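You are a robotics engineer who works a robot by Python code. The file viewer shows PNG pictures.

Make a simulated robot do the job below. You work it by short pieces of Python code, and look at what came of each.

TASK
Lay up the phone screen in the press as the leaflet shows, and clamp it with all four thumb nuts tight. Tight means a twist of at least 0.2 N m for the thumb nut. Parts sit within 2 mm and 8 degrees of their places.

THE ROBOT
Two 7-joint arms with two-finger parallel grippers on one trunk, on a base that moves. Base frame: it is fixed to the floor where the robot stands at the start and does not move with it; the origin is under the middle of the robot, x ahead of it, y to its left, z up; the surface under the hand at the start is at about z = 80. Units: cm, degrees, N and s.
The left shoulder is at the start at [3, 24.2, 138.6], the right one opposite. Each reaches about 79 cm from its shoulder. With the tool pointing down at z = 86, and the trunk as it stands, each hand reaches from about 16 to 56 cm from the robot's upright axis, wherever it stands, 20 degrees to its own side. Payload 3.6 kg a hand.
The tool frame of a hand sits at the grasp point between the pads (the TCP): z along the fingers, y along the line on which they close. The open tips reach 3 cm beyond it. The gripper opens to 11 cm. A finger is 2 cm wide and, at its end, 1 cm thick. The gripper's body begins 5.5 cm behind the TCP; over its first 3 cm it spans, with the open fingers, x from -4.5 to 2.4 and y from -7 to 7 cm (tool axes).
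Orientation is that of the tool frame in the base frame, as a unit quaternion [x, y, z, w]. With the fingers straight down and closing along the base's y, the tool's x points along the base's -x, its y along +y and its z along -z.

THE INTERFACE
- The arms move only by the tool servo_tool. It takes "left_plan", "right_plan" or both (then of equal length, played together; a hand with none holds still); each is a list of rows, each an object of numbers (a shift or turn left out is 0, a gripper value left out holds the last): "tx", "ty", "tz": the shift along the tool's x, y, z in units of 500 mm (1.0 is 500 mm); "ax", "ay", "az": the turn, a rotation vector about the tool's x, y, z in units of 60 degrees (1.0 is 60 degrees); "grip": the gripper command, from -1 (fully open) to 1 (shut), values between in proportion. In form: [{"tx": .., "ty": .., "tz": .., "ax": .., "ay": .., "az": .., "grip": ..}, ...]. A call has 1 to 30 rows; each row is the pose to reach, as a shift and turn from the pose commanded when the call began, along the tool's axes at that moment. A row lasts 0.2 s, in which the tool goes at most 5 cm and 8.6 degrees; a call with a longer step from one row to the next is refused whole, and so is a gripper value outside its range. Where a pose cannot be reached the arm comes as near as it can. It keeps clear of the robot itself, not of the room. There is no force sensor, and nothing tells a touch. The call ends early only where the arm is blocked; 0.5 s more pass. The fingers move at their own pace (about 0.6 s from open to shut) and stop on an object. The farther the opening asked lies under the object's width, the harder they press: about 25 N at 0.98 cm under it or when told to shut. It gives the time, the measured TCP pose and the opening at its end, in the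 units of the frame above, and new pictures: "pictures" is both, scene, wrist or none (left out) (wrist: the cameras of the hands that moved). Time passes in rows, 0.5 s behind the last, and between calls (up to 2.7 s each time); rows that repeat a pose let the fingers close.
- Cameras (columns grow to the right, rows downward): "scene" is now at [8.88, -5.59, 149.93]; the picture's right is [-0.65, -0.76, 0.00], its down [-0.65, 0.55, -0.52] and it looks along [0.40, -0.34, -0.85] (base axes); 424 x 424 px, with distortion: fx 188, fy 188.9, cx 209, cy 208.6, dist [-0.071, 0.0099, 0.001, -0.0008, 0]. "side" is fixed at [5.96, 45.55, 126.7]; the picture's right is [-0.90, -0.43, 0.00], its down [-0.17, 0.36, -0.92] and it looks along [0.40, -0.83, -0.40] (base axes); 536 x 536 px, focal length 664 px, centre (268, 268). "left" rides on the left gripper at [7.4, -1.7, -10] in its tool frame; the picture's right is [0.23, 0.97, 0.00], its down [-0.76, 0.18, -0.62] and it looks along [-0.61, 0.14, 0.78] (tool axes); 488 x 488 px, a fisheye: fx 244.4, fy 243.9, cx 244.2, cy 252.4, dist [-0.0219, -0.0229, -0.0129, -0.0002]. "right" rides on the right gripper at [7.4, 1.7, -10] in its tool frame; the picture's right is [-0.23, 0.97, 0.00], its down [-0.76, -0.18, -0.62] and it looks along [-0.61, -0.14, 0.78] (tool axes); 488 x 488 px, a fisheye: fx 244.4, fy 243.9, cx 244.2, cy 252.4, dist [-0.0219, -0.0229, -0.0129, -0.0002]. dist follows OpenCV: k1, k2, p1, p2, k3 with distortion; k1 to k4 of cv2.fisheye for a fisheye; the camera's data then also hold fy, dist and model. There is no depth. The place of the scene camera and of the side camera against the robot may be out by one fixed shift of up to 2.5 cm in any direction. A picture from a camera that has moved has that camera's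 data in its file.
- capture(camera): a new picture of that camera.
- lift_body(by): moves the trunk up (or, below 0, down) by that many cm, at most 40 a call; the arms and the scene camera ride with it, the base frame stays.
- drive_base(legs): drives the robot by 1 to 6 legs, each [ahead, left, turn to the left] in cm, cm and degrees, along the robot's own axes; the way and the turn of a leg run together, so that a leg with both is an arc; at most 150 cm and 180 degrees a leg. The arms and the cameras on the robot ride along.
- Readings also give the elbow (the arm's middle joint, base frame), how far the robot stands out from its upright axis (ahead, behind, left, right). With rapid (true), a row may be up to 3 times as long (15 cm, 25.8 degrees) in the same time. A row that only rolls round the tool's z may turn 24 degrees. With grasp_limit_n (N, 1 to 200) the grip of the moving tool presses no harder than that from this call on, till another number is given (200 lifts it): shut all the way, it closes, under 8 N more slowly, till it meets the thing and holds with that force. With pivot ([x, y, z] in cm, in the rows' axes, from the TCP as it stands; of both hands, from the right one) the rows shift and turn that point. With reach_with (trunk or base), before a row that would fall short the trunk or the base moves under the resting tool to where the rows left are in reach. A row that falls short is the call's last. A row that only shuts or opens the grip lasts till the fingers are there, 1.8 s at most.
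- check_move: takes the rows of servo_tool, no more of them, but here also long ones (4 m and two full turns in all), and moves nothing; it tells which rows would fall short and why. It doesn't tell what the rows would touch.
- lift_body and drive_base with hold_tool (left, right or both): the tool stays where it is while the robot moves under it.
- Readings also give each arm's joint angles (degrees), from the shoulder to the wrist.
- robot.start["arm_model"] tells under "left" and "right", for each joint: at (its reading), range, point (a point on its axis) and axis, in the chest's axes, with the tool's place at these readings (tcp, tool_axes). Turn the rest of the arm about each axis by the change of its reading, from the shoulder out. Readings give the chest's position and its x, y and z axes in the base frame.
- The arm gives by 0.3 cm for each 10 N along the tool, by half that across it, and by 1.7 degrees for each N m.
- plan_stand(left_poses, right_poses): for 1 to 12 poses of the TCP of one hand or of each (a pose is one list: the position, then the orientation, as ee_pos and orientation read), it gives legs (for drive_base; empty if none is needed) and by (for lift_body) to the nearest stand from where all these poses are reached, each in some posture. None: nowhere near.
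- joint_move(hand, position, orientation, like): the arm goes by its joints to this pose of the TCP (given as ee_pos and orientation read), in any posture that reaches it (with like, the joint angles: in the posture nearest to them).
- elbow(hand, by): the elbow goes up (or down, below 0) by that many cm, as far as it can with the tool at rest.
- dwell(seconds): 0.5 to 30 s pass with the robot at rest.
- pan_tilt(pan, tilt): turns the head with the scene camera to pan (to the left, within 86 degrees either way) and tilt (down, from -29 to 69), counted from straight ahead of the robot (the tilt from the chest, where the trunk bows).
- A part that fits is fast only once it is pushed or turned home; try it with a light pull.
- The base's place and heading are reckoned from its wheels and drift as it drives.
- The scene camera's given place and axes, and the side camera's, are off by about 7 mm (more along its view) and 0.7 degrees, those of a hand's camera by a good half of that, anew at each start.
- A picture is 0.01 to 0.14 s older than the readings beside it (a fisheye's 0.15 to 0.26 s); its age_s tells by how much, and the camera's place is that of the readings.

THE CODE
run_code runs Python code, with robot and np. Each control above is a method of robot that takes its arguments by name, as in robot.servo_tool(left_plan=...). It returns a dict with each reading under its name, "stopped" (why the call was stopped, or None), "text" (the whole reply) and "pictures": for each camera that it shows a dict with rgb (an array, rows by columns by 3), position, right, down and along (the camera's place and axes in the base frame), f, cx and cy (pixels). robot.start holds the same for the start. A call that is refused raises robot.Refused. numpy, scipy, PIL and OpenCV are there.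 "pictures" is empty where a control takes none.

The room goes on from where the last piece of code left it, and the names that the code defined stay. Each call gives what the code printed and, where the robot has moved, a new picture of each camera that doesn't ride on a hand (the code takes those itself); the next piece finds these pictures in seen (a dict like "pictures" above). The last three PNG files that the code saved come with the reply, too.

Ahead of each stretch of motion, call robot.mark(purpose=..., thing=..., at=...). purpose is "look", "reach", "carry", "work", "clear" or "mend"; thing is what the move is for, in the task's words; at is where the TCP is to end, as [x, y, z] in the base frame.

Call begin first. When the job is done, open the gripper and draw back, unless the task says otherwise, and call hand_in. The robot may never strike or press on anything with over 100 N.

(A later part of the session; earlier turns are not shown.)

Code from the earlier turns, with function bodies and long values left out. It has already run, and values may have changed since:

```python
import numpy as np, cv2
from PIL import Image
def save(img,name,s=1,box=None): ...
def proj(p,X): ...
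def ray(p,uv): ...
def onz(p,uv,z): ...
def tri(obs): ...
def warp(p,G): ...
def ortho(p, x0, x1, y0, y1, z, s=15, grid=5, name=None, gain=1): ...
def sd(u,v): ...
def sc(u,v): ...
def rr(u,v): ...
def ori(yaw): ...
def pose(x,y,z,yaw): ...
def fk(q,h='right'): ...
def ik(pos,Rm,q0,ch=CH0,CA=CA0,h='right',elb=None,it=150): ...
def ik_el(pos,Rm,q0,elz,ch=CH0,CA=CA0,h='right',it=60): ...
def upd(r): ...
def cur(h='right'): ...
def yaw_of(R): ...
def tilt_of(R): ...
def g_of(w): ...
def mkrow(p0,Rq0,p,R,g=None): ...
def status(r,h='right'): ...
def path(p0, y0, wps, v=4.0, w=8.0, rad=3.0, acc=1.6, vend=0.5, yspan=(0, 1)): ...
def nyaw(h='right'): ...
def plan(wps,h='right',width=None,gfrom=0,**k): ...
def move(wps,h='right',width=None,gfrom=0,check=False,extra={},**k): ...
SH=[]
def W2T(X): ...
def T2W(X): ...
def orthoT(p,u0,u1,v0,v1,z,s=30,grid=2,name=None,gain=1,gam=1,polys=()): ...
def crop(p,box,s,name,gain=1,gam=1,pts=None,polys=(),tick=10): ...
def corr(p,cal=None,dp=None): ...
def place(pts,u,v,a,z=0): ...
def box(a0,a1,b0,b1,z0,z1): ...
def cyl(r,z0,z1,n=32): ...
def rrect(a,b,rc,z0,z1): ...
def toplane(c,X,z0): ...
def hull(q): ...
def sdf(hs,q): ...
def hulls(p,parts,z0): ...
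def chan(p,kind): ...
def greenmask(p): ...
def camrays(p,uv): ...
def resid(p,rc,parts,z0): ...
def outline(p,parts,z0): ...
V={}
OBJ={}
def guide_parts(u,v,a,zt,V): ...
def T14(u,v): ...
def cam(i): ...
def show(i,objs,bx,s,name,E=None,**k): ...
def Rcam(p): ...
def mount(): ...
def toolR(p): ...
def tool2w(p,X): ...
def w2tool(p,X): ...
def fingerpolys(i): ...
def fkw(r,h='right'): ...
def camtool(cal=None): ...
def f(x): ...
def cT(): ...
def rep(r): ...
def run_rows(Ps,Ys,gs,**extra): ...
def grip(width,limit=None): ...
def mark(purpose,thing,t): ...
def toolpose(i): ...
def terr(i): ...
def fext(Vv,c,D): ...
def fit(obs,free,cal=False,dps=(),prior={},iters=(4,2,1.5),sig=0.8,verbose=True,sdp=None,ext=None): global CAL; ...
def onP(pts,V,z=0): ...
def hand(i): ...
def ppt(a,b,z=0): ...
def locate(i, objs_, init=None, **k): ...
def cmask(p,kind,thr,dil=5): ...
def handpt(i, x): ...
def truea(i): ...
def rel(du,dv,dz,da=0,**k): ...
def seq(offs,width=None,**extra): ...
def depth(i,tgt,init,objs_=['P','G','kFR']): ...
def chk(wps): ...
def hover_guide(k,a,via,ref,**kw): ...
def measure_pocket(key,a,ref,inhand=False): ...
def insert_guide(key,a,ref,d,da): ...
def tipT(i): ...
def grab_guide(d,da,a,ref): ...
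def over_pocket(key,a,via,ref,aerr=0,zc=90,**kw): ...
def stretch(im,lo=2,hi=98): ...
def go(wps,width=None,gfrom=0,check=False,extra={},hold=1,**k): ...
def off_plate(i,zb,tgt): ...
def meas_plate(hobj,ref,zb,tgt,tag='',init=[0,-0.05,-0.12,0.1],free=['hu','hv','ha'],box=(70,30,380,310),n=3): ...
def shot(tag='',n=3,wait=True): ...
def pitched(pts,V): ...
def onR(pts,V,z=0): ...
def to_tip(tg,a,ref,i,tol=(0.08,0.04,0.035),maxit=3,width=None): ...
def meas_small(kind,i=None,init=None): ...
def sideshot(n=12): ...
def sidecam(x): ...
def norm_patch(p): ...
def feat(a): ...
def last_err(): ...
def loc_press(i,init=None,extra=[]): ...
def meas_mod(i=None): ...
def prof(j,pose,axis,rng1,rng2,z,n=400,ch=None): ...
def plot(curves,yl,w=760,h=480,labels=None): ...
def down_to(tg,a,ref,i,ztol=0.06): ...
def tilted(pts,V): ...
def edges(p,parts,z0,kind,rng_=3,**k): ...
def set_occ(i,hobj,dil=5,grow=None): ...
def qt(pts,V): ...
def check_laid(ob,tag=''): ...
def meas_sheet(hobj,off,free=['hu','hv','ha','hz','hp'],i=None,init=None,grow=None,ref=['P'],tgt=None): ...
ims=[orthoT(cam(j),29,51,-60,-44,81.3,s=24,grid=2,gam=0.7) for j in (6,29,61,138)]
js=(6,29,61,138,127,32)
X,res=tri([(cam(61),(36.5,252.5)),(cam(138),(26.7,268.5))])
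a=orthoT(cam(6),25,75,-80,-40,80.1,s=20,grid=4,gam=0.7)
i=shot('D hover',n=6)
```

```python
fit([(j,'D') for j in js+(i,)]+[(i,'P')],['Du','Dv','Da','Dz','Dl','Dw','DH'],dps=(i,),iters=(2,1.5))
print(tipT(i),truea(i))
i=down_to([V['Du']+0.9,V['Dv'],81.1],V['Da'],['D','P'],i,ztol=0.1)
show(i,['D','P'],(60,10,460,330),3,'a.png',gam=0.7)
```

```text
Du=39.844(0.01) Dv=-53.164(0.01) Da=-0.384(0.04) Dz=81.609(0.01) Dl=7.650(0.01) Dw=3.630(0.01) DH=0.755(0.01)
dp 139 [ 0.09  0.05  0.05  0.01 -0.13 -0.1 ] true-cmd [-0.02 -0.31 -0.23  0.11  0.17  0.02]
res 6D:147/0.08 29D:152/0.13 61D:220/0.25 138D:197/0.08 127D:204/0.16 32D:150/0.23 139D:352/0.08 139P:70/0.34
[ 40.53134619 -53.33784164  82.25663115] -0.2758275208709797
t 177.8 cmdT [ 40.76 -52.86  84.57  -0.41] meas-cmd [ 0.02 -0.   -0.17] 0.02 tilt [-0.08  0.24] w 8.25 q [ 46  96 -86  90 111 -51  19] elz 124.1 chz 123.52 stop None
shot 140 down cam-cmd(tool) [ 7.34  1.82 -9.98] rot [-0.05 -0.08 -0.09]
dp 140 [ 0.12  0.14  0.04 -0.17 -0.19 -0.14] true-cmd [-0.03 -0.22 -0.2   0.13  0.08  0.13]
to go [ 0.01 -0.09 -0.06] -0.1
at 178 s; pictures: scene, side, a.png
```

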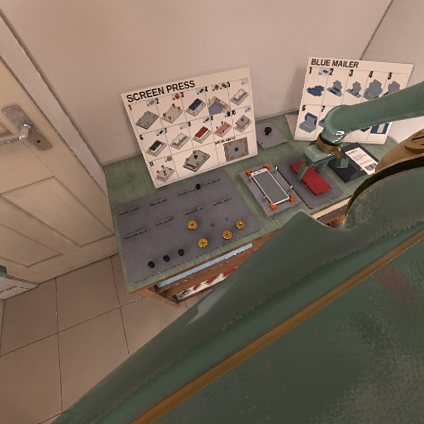

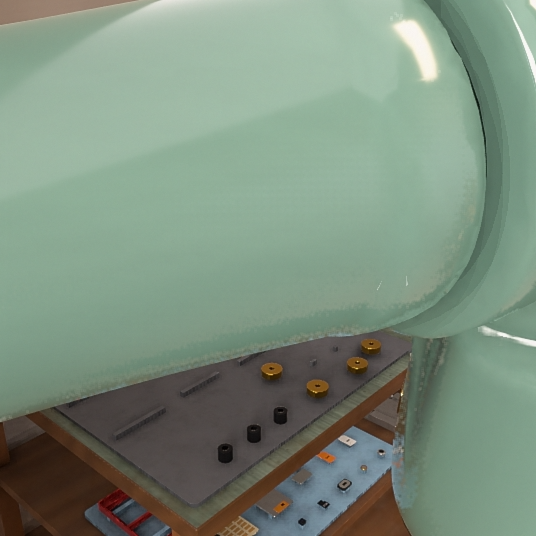

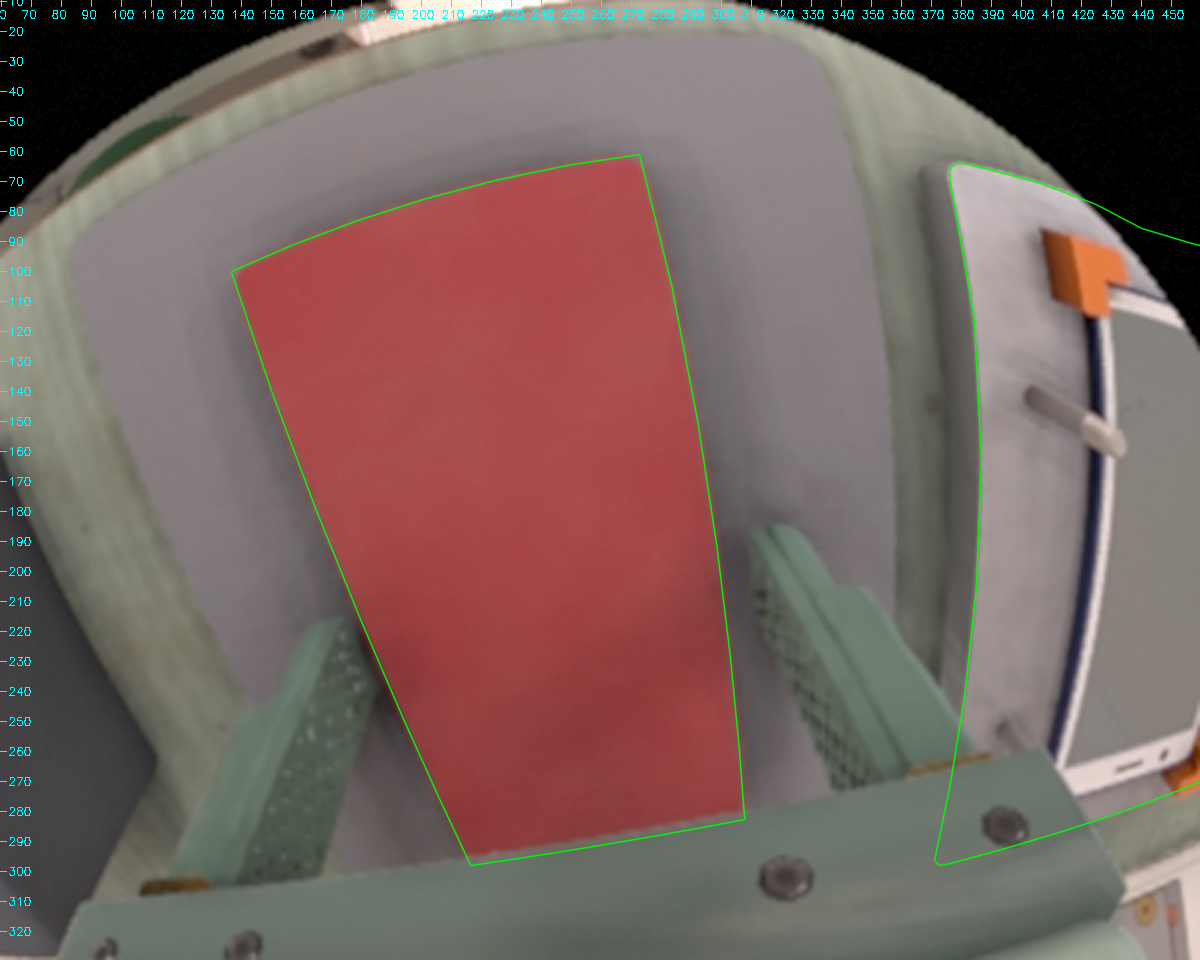

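```python
grip(0,12)
OBJ['hD']=(lambda V:[place(tilted(box(-V['Dl'],V['Dl'],-V['Dw'],V['Dw'],-V['DH'],0),V),V['hu'],V['hv'],V['ha'],V['hz'])],-2.8,'red',{'step':2,'thr':0.01})
V.update(hu=-0.9,hv=0,ha=0,hz=-2.76,hp=0.1,hr=0)
i=shot('D gripped',n=5);h=hand(i)
fit([(h,'hD')],['hu','hv','ha','hz','hp'],iters=(3,2,1.5))
show(h,['hD'],(60,10,460,330),3,'a.png',gam=0.7)
```

```text
t 179.5 cmdT [ 40.76 -52.86  84.57  -0.41] meas-cmd [ 0.02  0.08 -0.16] 0.02 tilt [-0.13 -0.1 ] w 7.17 q [ 46  96 -86  90 111 -51  20] elz 124.1 chz 123.52 stop None
shot 141 D gripped cam-cmd(tool) [  7.29   1.83 -10.01] rot [ 0.04 -0.06 -0.09]
hu=-0.933(0.01) hv=0.009(0.00) ha=-0.149(0.06) hz=-2.848(0.01) hp=-0.820(0.11)
res 142hD:349/0.25
at 180 s; pictures: scene, side, a.png
```

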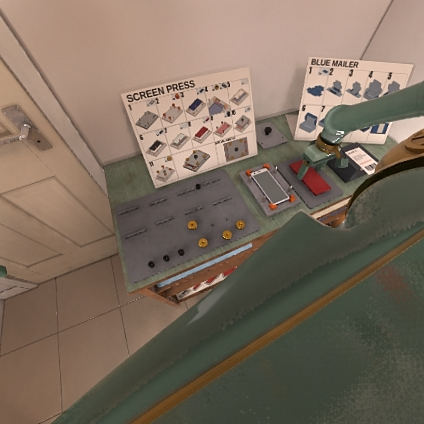

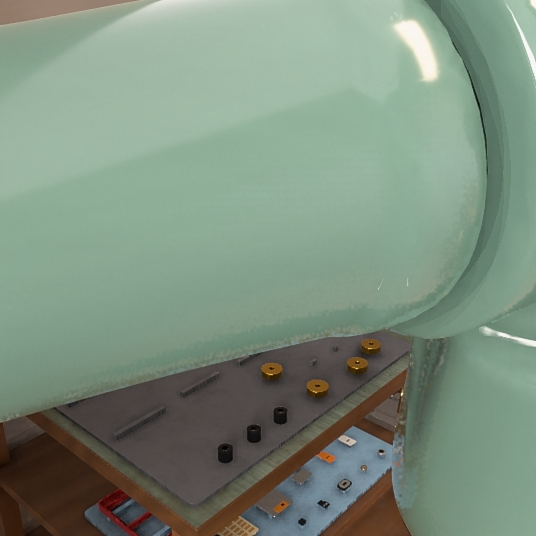

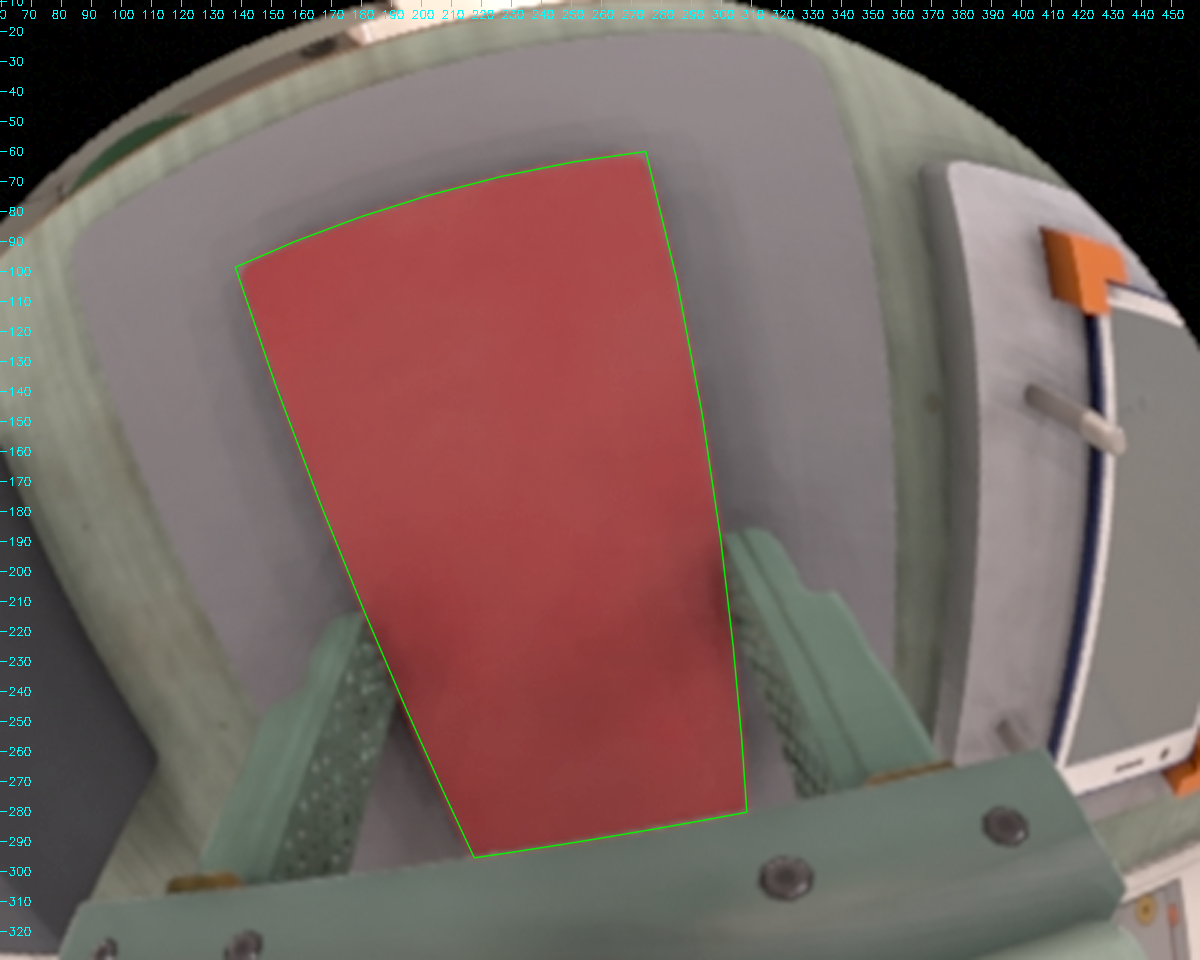

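```python
_edges3=edges
def edges(p,parts,z0,kind,rng_=3,cut=False,**k):
    o=_edges3(p,parts,z0,kind,rng_,**k)
    if cut and len(o): o=o[o[:,1]<290-(o[:,0]-217)*(16/90)]
    return o
OBJ['hD'][3]['cut']=True
V.update(hu=-0.9,hv=0,ha=0,hz=-2.76,hp=0.1,hr=0)
fit([(h,'hD')],['hu','hv','ha','hz','hp'],iters=(3,2,1.5))
for k in ('cFL','cFR','cNL','cNR'):print(k,V[k+'u'],V[k+'v'],V[k+'a'])
keep=dict(V)
fit([(j,k) for j in (138,127) for k in ('cNL','cNR')]+[(139,'cNR')],['cNLu','cNLv','cNLa','cNRu','cNRv','cNRa'],iters=(2,1.5))
fit([(j,k) for j in (129,130,131,61,88,90) for k in ('cFL',)]+[(j,'cFR') for j in (61,88,90)],['cFLu','cFLv','cFLa','cFRu','cFRv','cFRa'],iters=(2,1.5))
V.update(keep)
print(np.mean([[V[k+'u'],V[k+'v']] for k in ('cFL','cFR','cNL','cNR')],0))
```

```text
hu=-0.935(0.01) hv=0.013(0.00) ha=-0.085(0.05) hz=-2.779(0.01) hp=0.227(0.18)
res 142hD:295/0.06
cFL 49.77371224154849 -33.03560522691512 -90.61423560623038
cFR 49.74037898335769 -40.32219098539712 179.54814351427544
cNL 34.48544795919681 -32.864654834802366 -0.4518564857245487
cNR 34.469718071254434 -40.21605767295311 89.54814351427545
cNLu=34.464(0.00) cNLv=-32.855(0.01) cNLa=-0.822(0.44) cNRu=34.414(0.00) cNRv=-40.209(0.01) cNRa=89.116(0.40)
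res 138cNL:129/0.22 138cNR:118/0.19 127cNL:124/0.16 127cNR:109/0.26 139cNR:119/0.31
cFLu=49.829(0.01) cFLv=-33.044(0.01) cFLa=-89.497(0.61) cFRu=49.789(0.01) cFRv=-40.239(0.00) cFRa=178.256(0.41)
res 129cFL:112/0.23 130cFL:119/0.20 131cFL:123/0.26 61cFL:75/0.25 88cFL:9/1.15 90cFL:7/0.97 61cFR:72/0.50 88cFR:140/0.17 90cFR:118/0.18
[ 42.11731431 -36.60962718]
at 180 s; pictures: none, as the robot has not moved
```

```python
mark('carry','red pad',[43.13,-36.59,85.45])
c=cT()
go([[c[0],c[1],89.3,c[3]],[43.1,-36.6,89.6,-0.25],[43.12,-36.57,86.4,-0.25]],hold=0)
GD={'Dl':V['Dl']+0.05,'Dw':V['Dw']+0.05};TD=[42.115,-36.60,82.6,-0.40]
i,d,da=meas_sheet('hD',0,init=[-0.08,-0.1,-0.1,0],grow=GD,tgt=TD)
```

```text
t 182.2 cmdT [ 43.12 -36.57  86.4   -0.25] meas-cmd [ 0.05 -0.07  0.01] -0.13 tilt [-0.13 -0.1 ] w 7.16 q [ 50  88 -79 111  93 -69  62] elz 121.09 chz 123.76 stop None
shot 143 hD cam-cmd(tool) [  7.5    1.75 -10.09] rot [-0.09  0.09  0.04]
hu=-0.928(0.01) hv=0.008(0.00) ha=-0.087(0.07) hz=-2.819(0.01) hp=0.080(0.22)
res 144hD:241/0.07
dp 143 [-0.02 -0.   -0.05  0.01 -0.07 -0.11] true-cmd [-0.08 -0.13 -0.09  0.07  0.08 -0.09]
res 143P:156/0.08
d [0.002 0.086] da 0.02 tip [ 43.04 -36.7   83.1 ] top z 83.5
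at 183 s; pictures: scene, side, a.png
```

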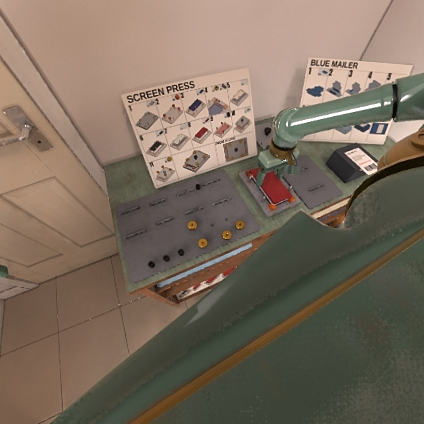

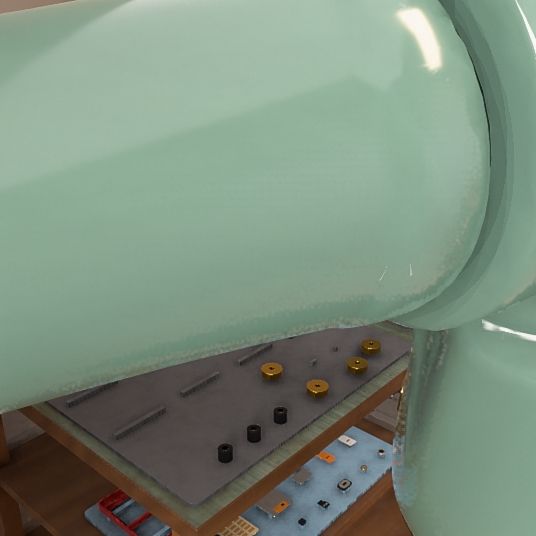

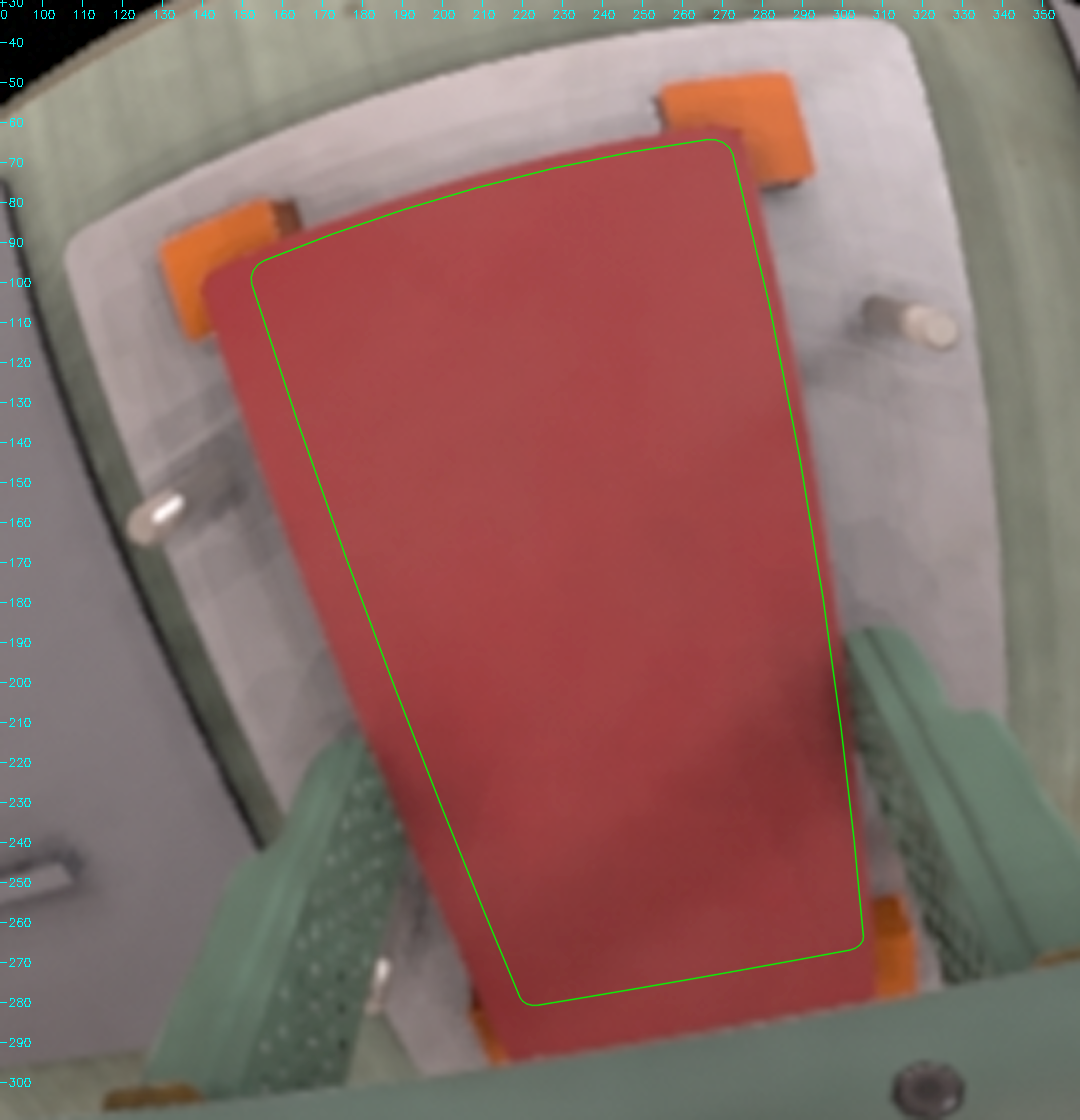

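```python
rel(0,0.075,-0.2,0,hold=0)
i,d,da=meas_sheet('hD',0,grow=GD,tgt=TD)
```

```text
t 183.3 cmdT [ 43.12 -36.49  86.2   -0.25] meas-cmd [ 0.   -0.04  0.03] -0.13 tilt [-0.11  0.02] w 7.16 q [ 50  88 -79 110  93 -68  62] elz 121.12 chz 123.76 stop None
shot 145 hD cam-cmd(tool) [  7.44   1.81 -10.08] rot [ 0.03  0.06 -0.03]
hu=-0.929(0.01) hv=0.009(0.00) ha=-0.071(0.06) hz=-2.813(0.02) hp=0.140(0.22)
res 146hD:236/0.06
dp 145 [-0.04 -0.03 -0.07 -0.01 -0.05 -0.13] true-cmd [-0.03 -0.07 -0.11 -0.06  0.02 -0.04]
res 145P:157/0.11
d [-0.042 -0.048] da -0.04 tip [ 43.09 -36.57  82.88] top z 83.28
at 184 s; pictures: scene, side, a.png
```

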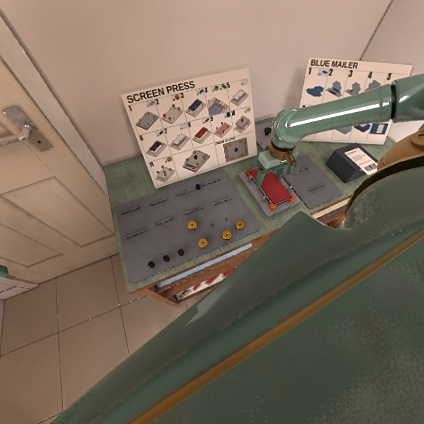

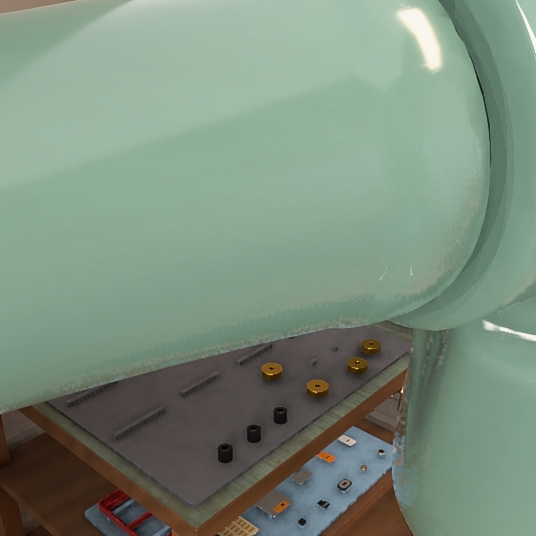

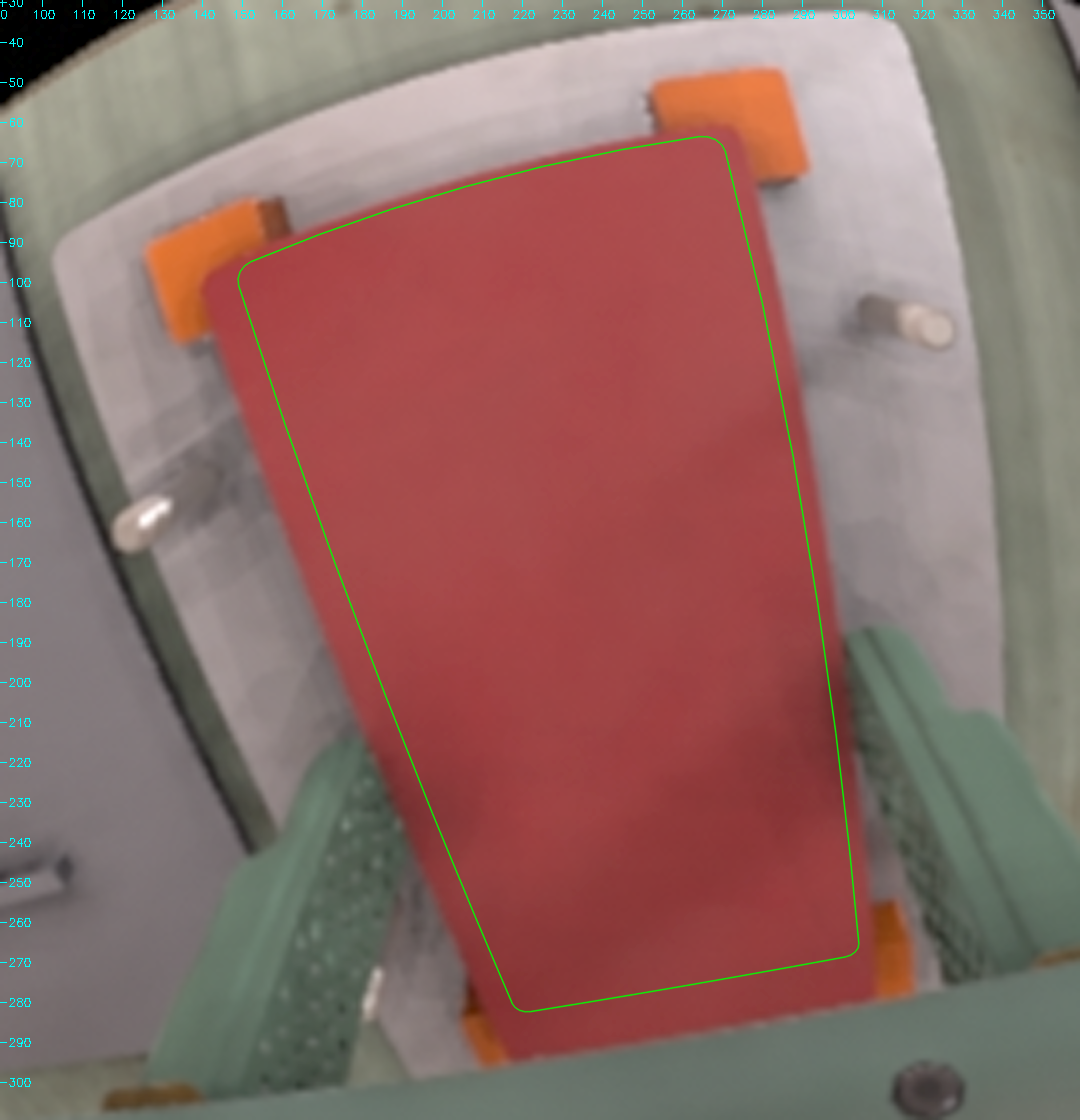

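```python
seq([[-0.03,-0.035,-0.03],[-0.03,-0.035,-0.15],[-0.03,-0.035,-0.33]])
i,d,da=meas_sheet('hD',0,grow=GD,tgt=TD)
```

```text
t 184.6 cmdT [ 43.09 -36.53  85.87  -0.25] meas-cmd [-0.06  0.02 -0.17] -0.13 tilt [-0.11  0.02] w 7.16 q [ 50  87 -79 110  93 -68  62] elz 120.96 chz 123.76 stop None
shot 147 hD cam-cmd(tool) [ 7.4   1.88 -9.85] rot [-0.11  0.17  0.03]
hu=-0.929(0.01) hv=0.009(0.00) ha=-0.072(0.06) hz=-2.808(0.01) hp=0.132(0.21)
res 148hD:249/0.07
dp 147 [-0.06 -0.   -0.05 -0.04 -0.14  0.08] true-cmd [-0.03 -0.08 -0.14  0.06  0.15 -0.08]
res 147P:155/0.09
d [-0.015 -0.005] da 0.0 tip [ 43.06 -36.61  82.52] top z 82.92
at 185 s; pictures: scene, side, a.png
```

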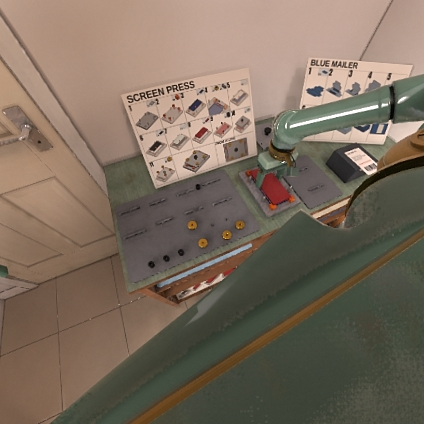

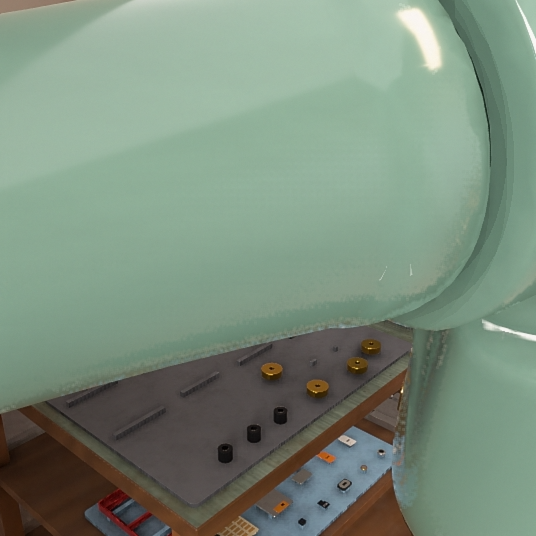

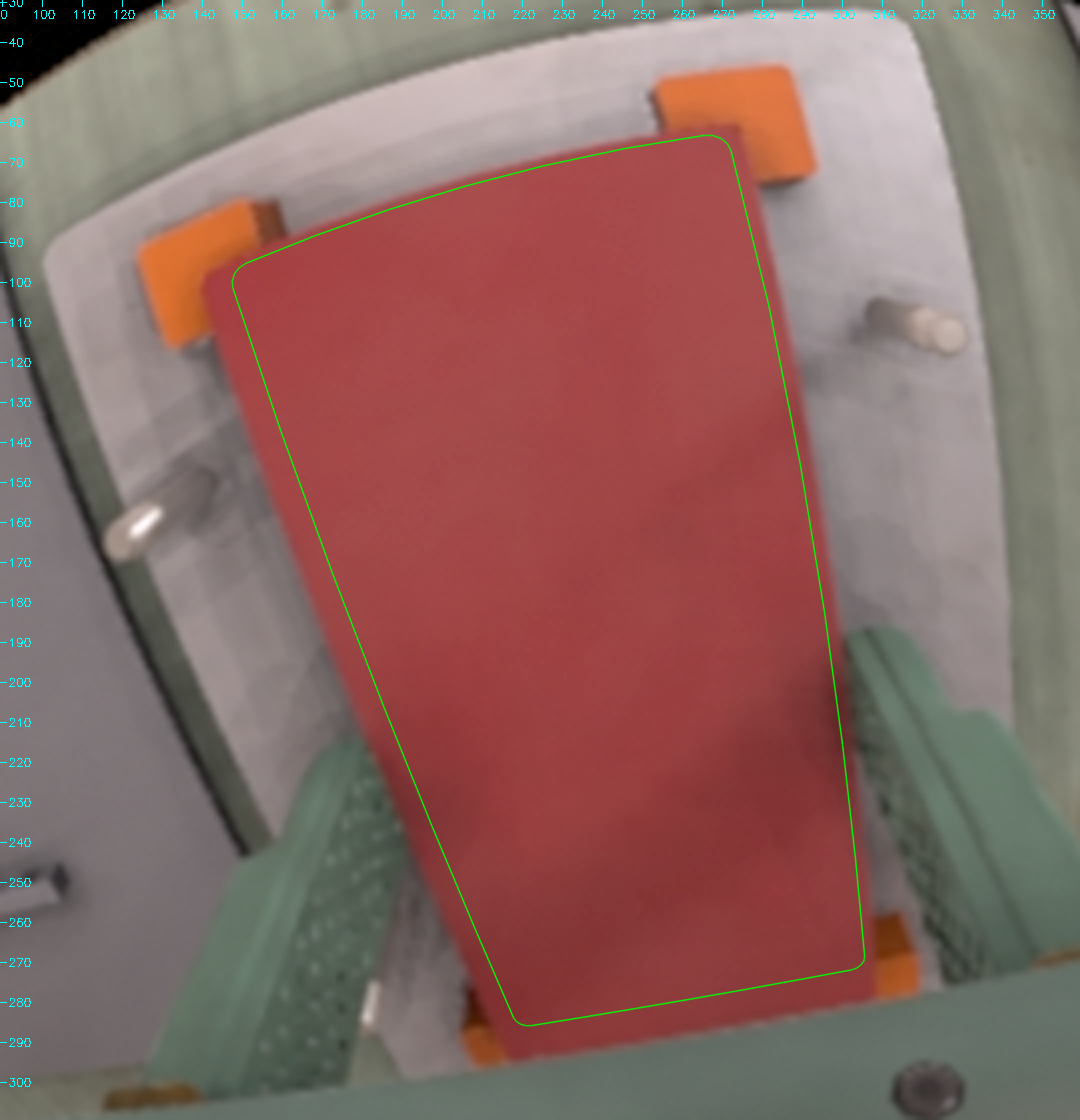

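```python
seq([[0,0,-0.22],[0,0,-0.42]])
i,d,da=meas_sheet('hD',0,grow=GD,tgt=TD)
```

```text
t 185.9 cmdT [ 43.09 -36.53  85.45  -0.25] meas-cmd [-0.16  0.01  0.  ] -0.13 tilt [-0.13 -0.1 ] w 7.16 q [ 50  87 -80 110  92 -67  62] elz 120.72 chz 123.77 stop None
shot 149 hD cam-cmd(tool) [  7.44   1.84 -10.03] rot [0.13 0.04 0.07]
hu=-0.929(0.01) hv=0.008(0.00) ha=-0.078(0.06) hz=-2.807(0.01) hp=0.180(0.20)
res 150hD:252/0.06
dp 149 [-0.02  0.02  0.02 -0.04 -0.04 -0.06] true-cmd [-0.08 -0.08 -0.08 -0.15  0.05 -0.04]
res 149P:153/0.09
d [ 0.029 -0.001] da -0.03 tip [ 43.01 -36.61  82.16] top z 82.56
at 186 s; pictures: scene, side, a.png
```

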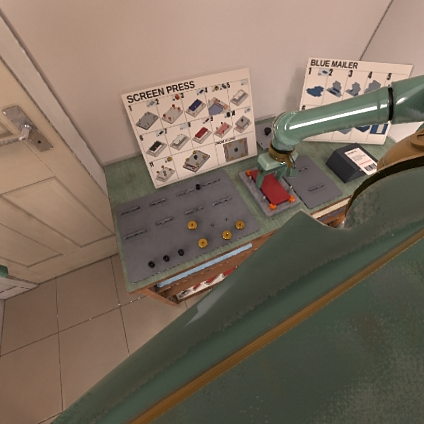

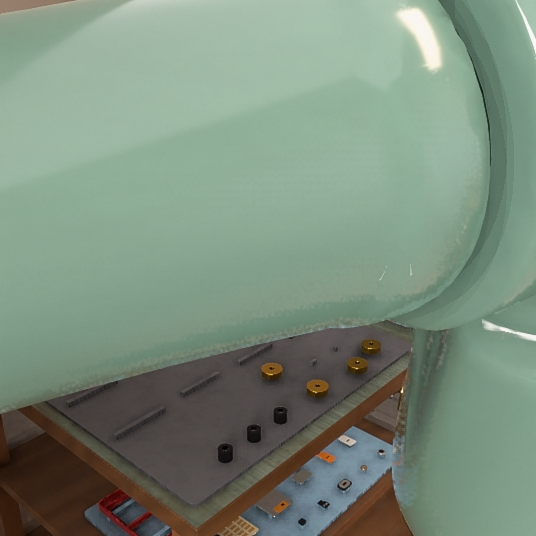

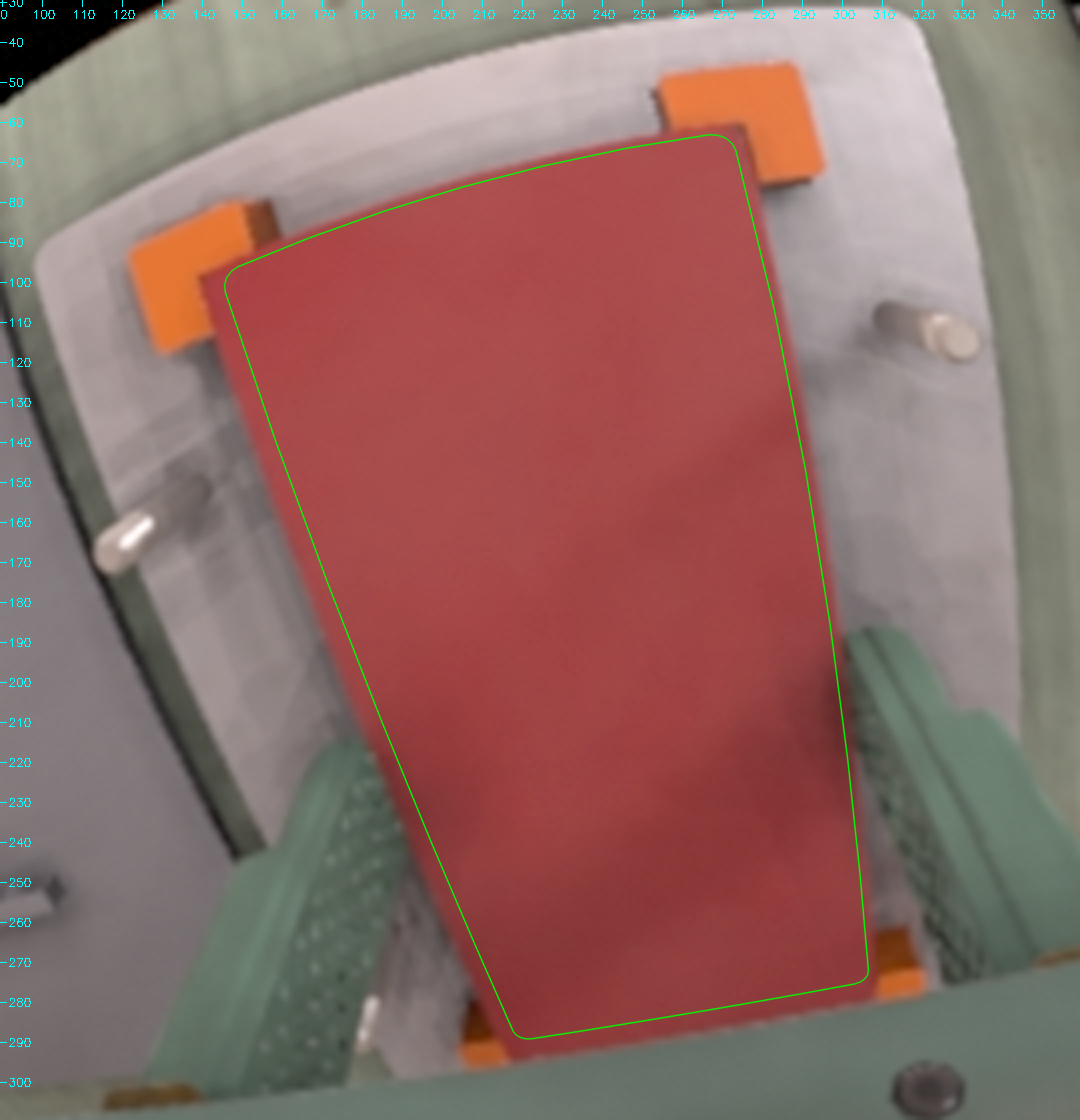

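```python
mark('clear','red pad',cT())
grip(8.1)
OBJ['qD']=(lambda V:[qt(box(-V['Dl'],V['Dl'],-V['Dw'],V['Dw'],0,0),V)],82.5,'red',{'step':2,'thr':0.01,'cut':True,'excl':[('orange',0.13)]})
V.update(qu=0,qv=0,qa=0,qz=0.75,qp=0,qr=0)
e=last_err();i=shot('D laid',n=6);locate(i,['P'],init=e)
fit([(i,'qD')],['qu','qv','qa','qz','qp','qr'],iters=(3,2,1.5))
show(i,['qD'],(90,30,360,310),4,'a.png',gam=0.75)
ims=[crop(SH[j],(0,0,488,330),1.5,None,gam=0.8,tick=0) for j in (6,20,61,94)]
Image.fromarray(np.vstack([np.hstack(ims[:2]),np.hstack(ims[2:])])).save('b.png')
```

```text
t 187.0 cmdT [ 43.09 -36.53  85.45  -0.25] meas-cmd [ 0.05 -0.04 -0.06] -0.13 tilt [-0.23  0.03] w 8.05 q [ 50  87 -80 110  92 -67  62] elz 120.73 chz 123.76 stop None
shot 151 D laid cam-cmd(tool) [ 7.42  1.85 -9.99] rot [0.12 0.07 0.07]
dp 151 [-0.02  0.01  0.03 -0.04 -0.04 -0.06] true-cmd [-0.05 -0.07 -0.13 -0.14  0.07 -0.04]
res 151P:146/0.08
Traceback (most recent call last):
  File "code133", line 6, in <module>
    fit([(i,'qD')],['qu','qv','qa','qz','qp','qr'],iters=(3,2,1.5))
    ~~~^^^^^^^^^^^^^^^^^^^^^^^^^^^^^^^^^^^^^^^^^^^^^^^^^^^^^^^^^^^^
  File "code21", line 37, in fit
    x=x0.copy();r=fun(x);lam=1e-4
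                  ~~~^^^
  File "code21", line 34, in fun
    r=np.concatenate(rs);r=np.sign(r)*np.sqrt(0.36*np.log1p(r*r/0.36))/sig
ValueError: need at least one array to concatenate
at 188 s; pictures: scene, side
```

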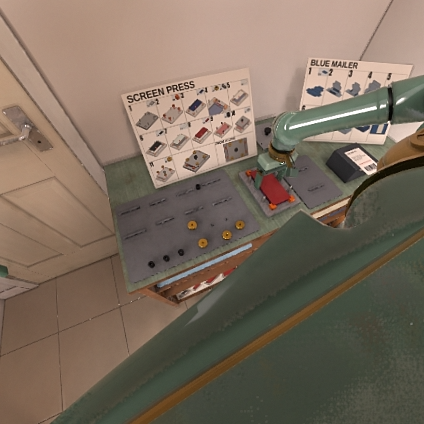

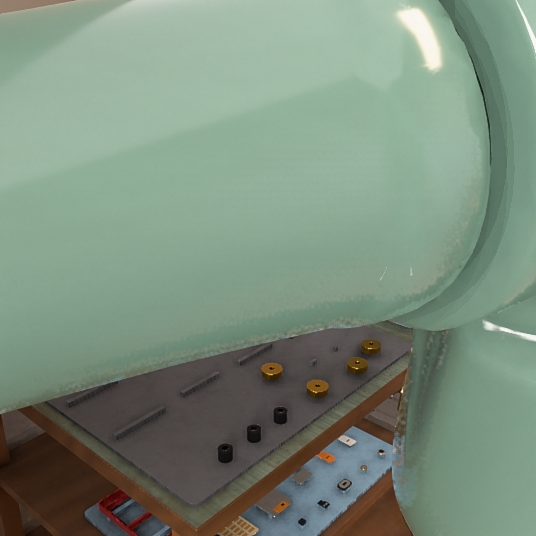

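```python
OBJ['qD'][3].pop('excl')
fit([(i,'qD')],['qu','qv','qa','qz','qp','qr'],iters=(3,2,1.5))
show(i,['qD'],(90,30,360,310),4,'a.png',gam=0.75)
ims=[crop(SH[j],(0,0,488,330),1.5,None,gam=0.8,tick=0) for j in (6,20,61,94)]
Image.fromarray(np.vstack([np.hstack(ims[:2]),np.hstack(ims[2:])])).save('b.png')
```

```text
qu=-0.020(0.01) qv=-0.001(0.03) qa=-0.052(0.06) qz=0.785(0.06) qp=0.194(0.20) qr=-0.480(2.04)
res 151qD:268/0.07
at 188 s; pictures: a.png, b.png
```

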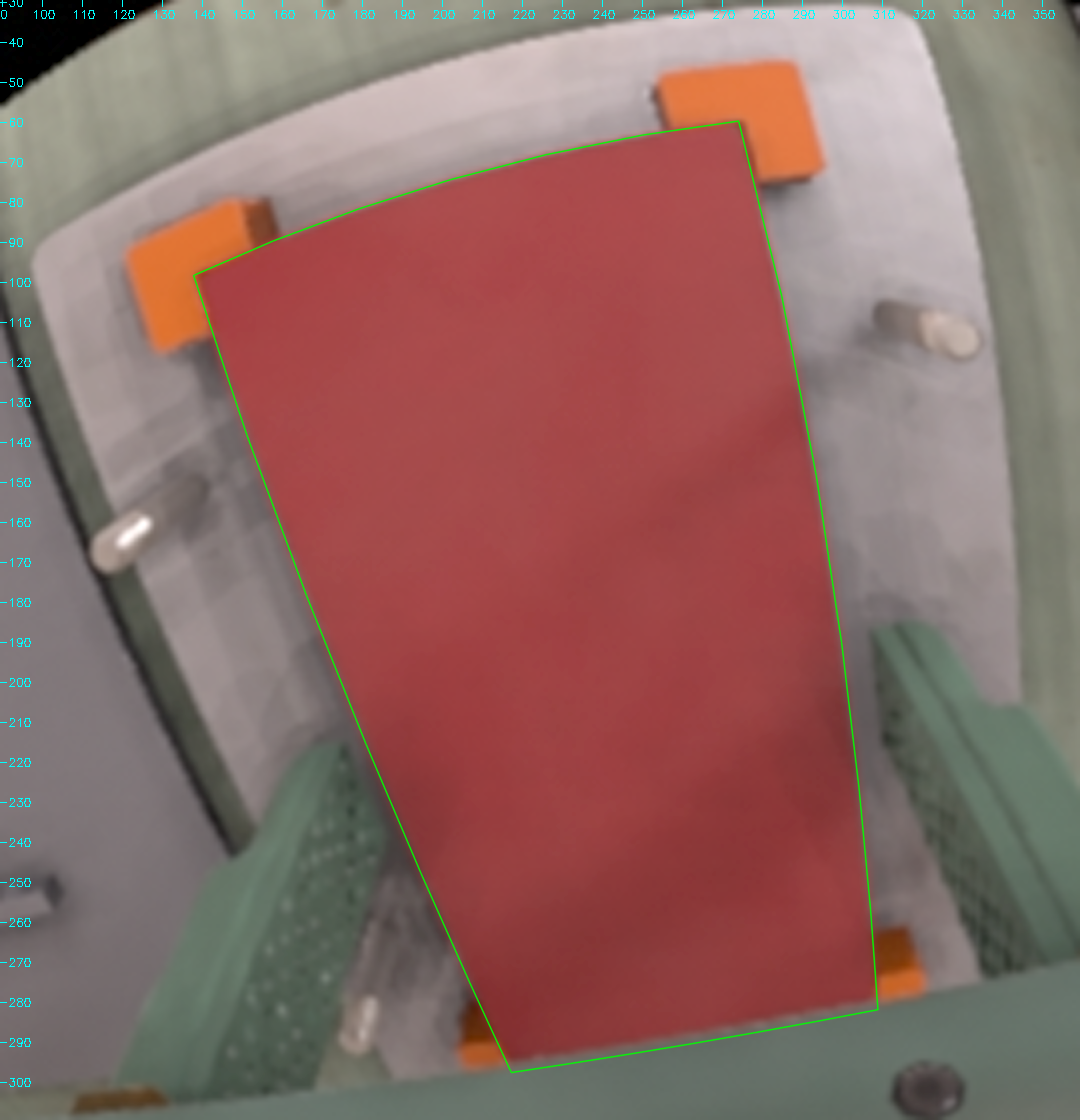

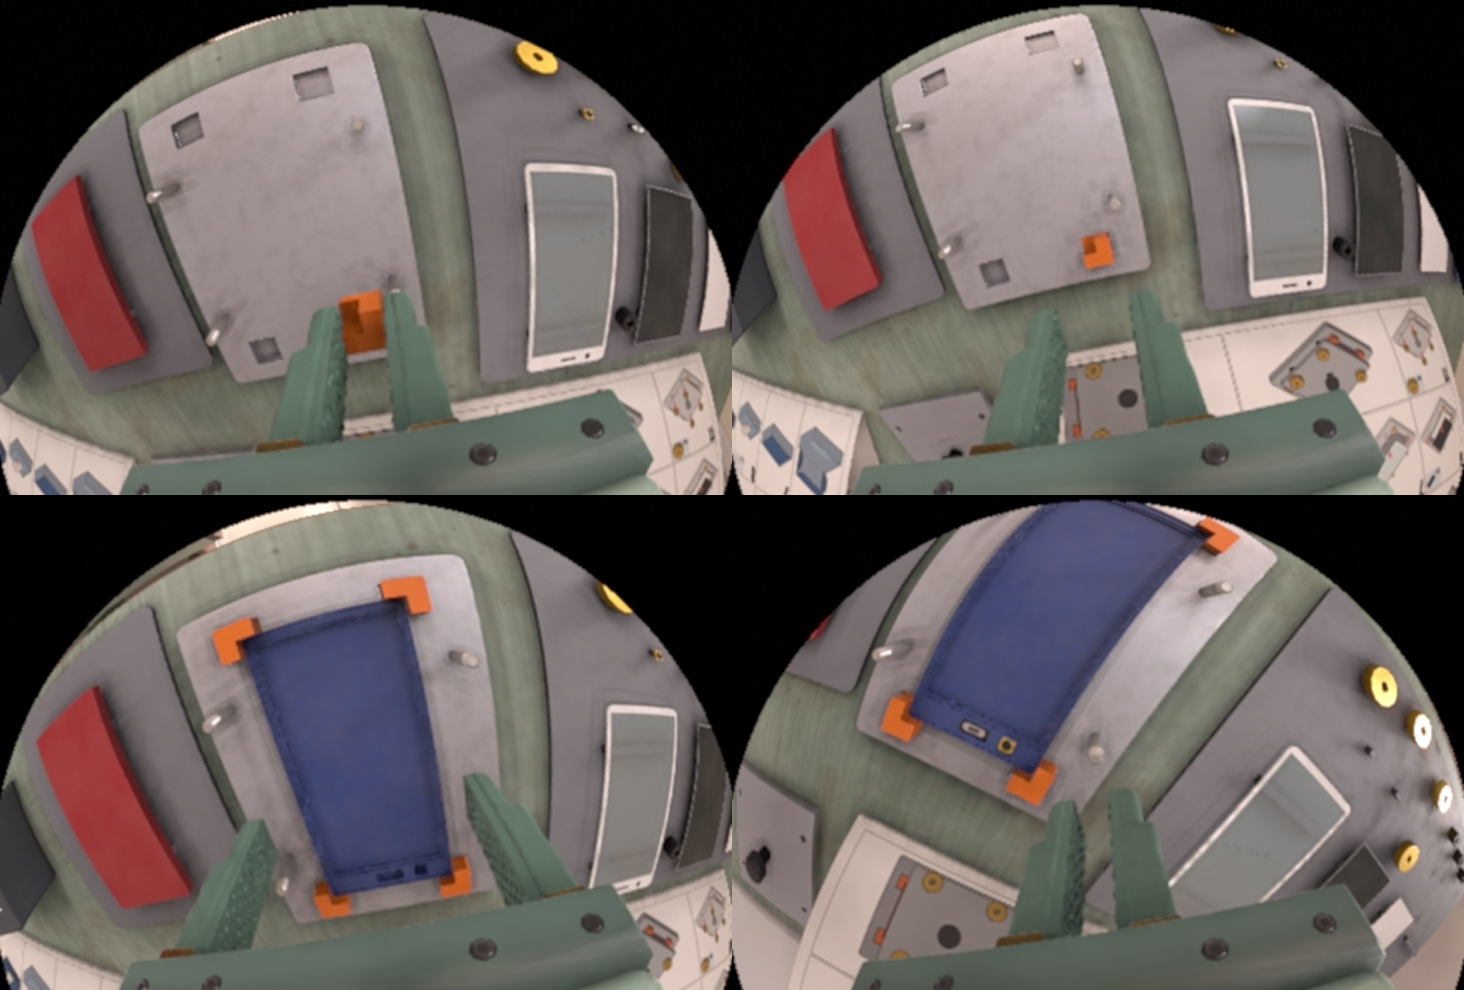

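```python
X,res=tri([(cam(151),(329.5,114.5)),(cam(6),(238,83)),(cam(94),(325.5,62.3)),(cam(20),(230.5,42.8))]);print(W2T(X),res)
V.update(su=4.65,sv=5.2,sR=0.3,sT=W2T(X)[2],so=0,sp=0,sa=0)
SG={'NL':(-1,1),'NR':(-1,-1),'FL':(1,1),'FR':(1,-1)}
def studxy(k,V=V):
    a,b=SG[k];q=place([[a*V['su'],b*V['sv'],0]],V['so'],V['sp'],V['sa']);return onP(q,V)[0][:2]
d=W2T(X)-ppt(0,0);print(place([d],0,0,-V['Pa']))
V['su'],V['sv']=np.abs(place([d],0,0,-V['Pa'])[0][:2])
for k in SG: OBJ['t'+k]=(lambda V,k=k:[place(cyl(V['sR'],V['Pz'],V['sT']),*studxy(k,V),0)],83.5,'bright',{'step':1.5,'thr':0.015})
def tiles(js,k,s=7,hw=17,ov=True):
    ims=[]
    for j in js:
        c=proj(cam(j),T2W(np.r_[studxy(k),V['sT']-0.8]));x,y=np.round(c).astype(int)
        if not(hw<x<488-hw and hw<y<488-hw): ims.append(np.zeros((2*hw*s,2*hw*s,3),np.uint8));continue
        im=show(j,['t'+k] if ov else [],(x-hw,y-hw,x+hw,y+hw),s,None,gam=0.9,tick=0);cv2.putText(im,'%d %s'%(j,k),(3,14),0,0.5,(0,255,255),1);ims.append(im)
    return np.hstack(ims)
Image.fromarray(np.vstack([tiles((6,20,61,94,139,151),k) for k in SG])).save('a.png')
Image.fromarray(np.vstack([tiles((13,26,32,41,78,90),k) for k in SG])).save('b.png')
```

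```text
[ 37.72625554 -31.21914545  83.91029994] [array([-2.1,  0.5]), array([0.8, 0.8]), array([0.9, 0.1]), array([ 0.1, -0.7])]
[[-4.44312868  5.35515118  2.63431978]]
at 188 s; pictures: a.png, b.png
```

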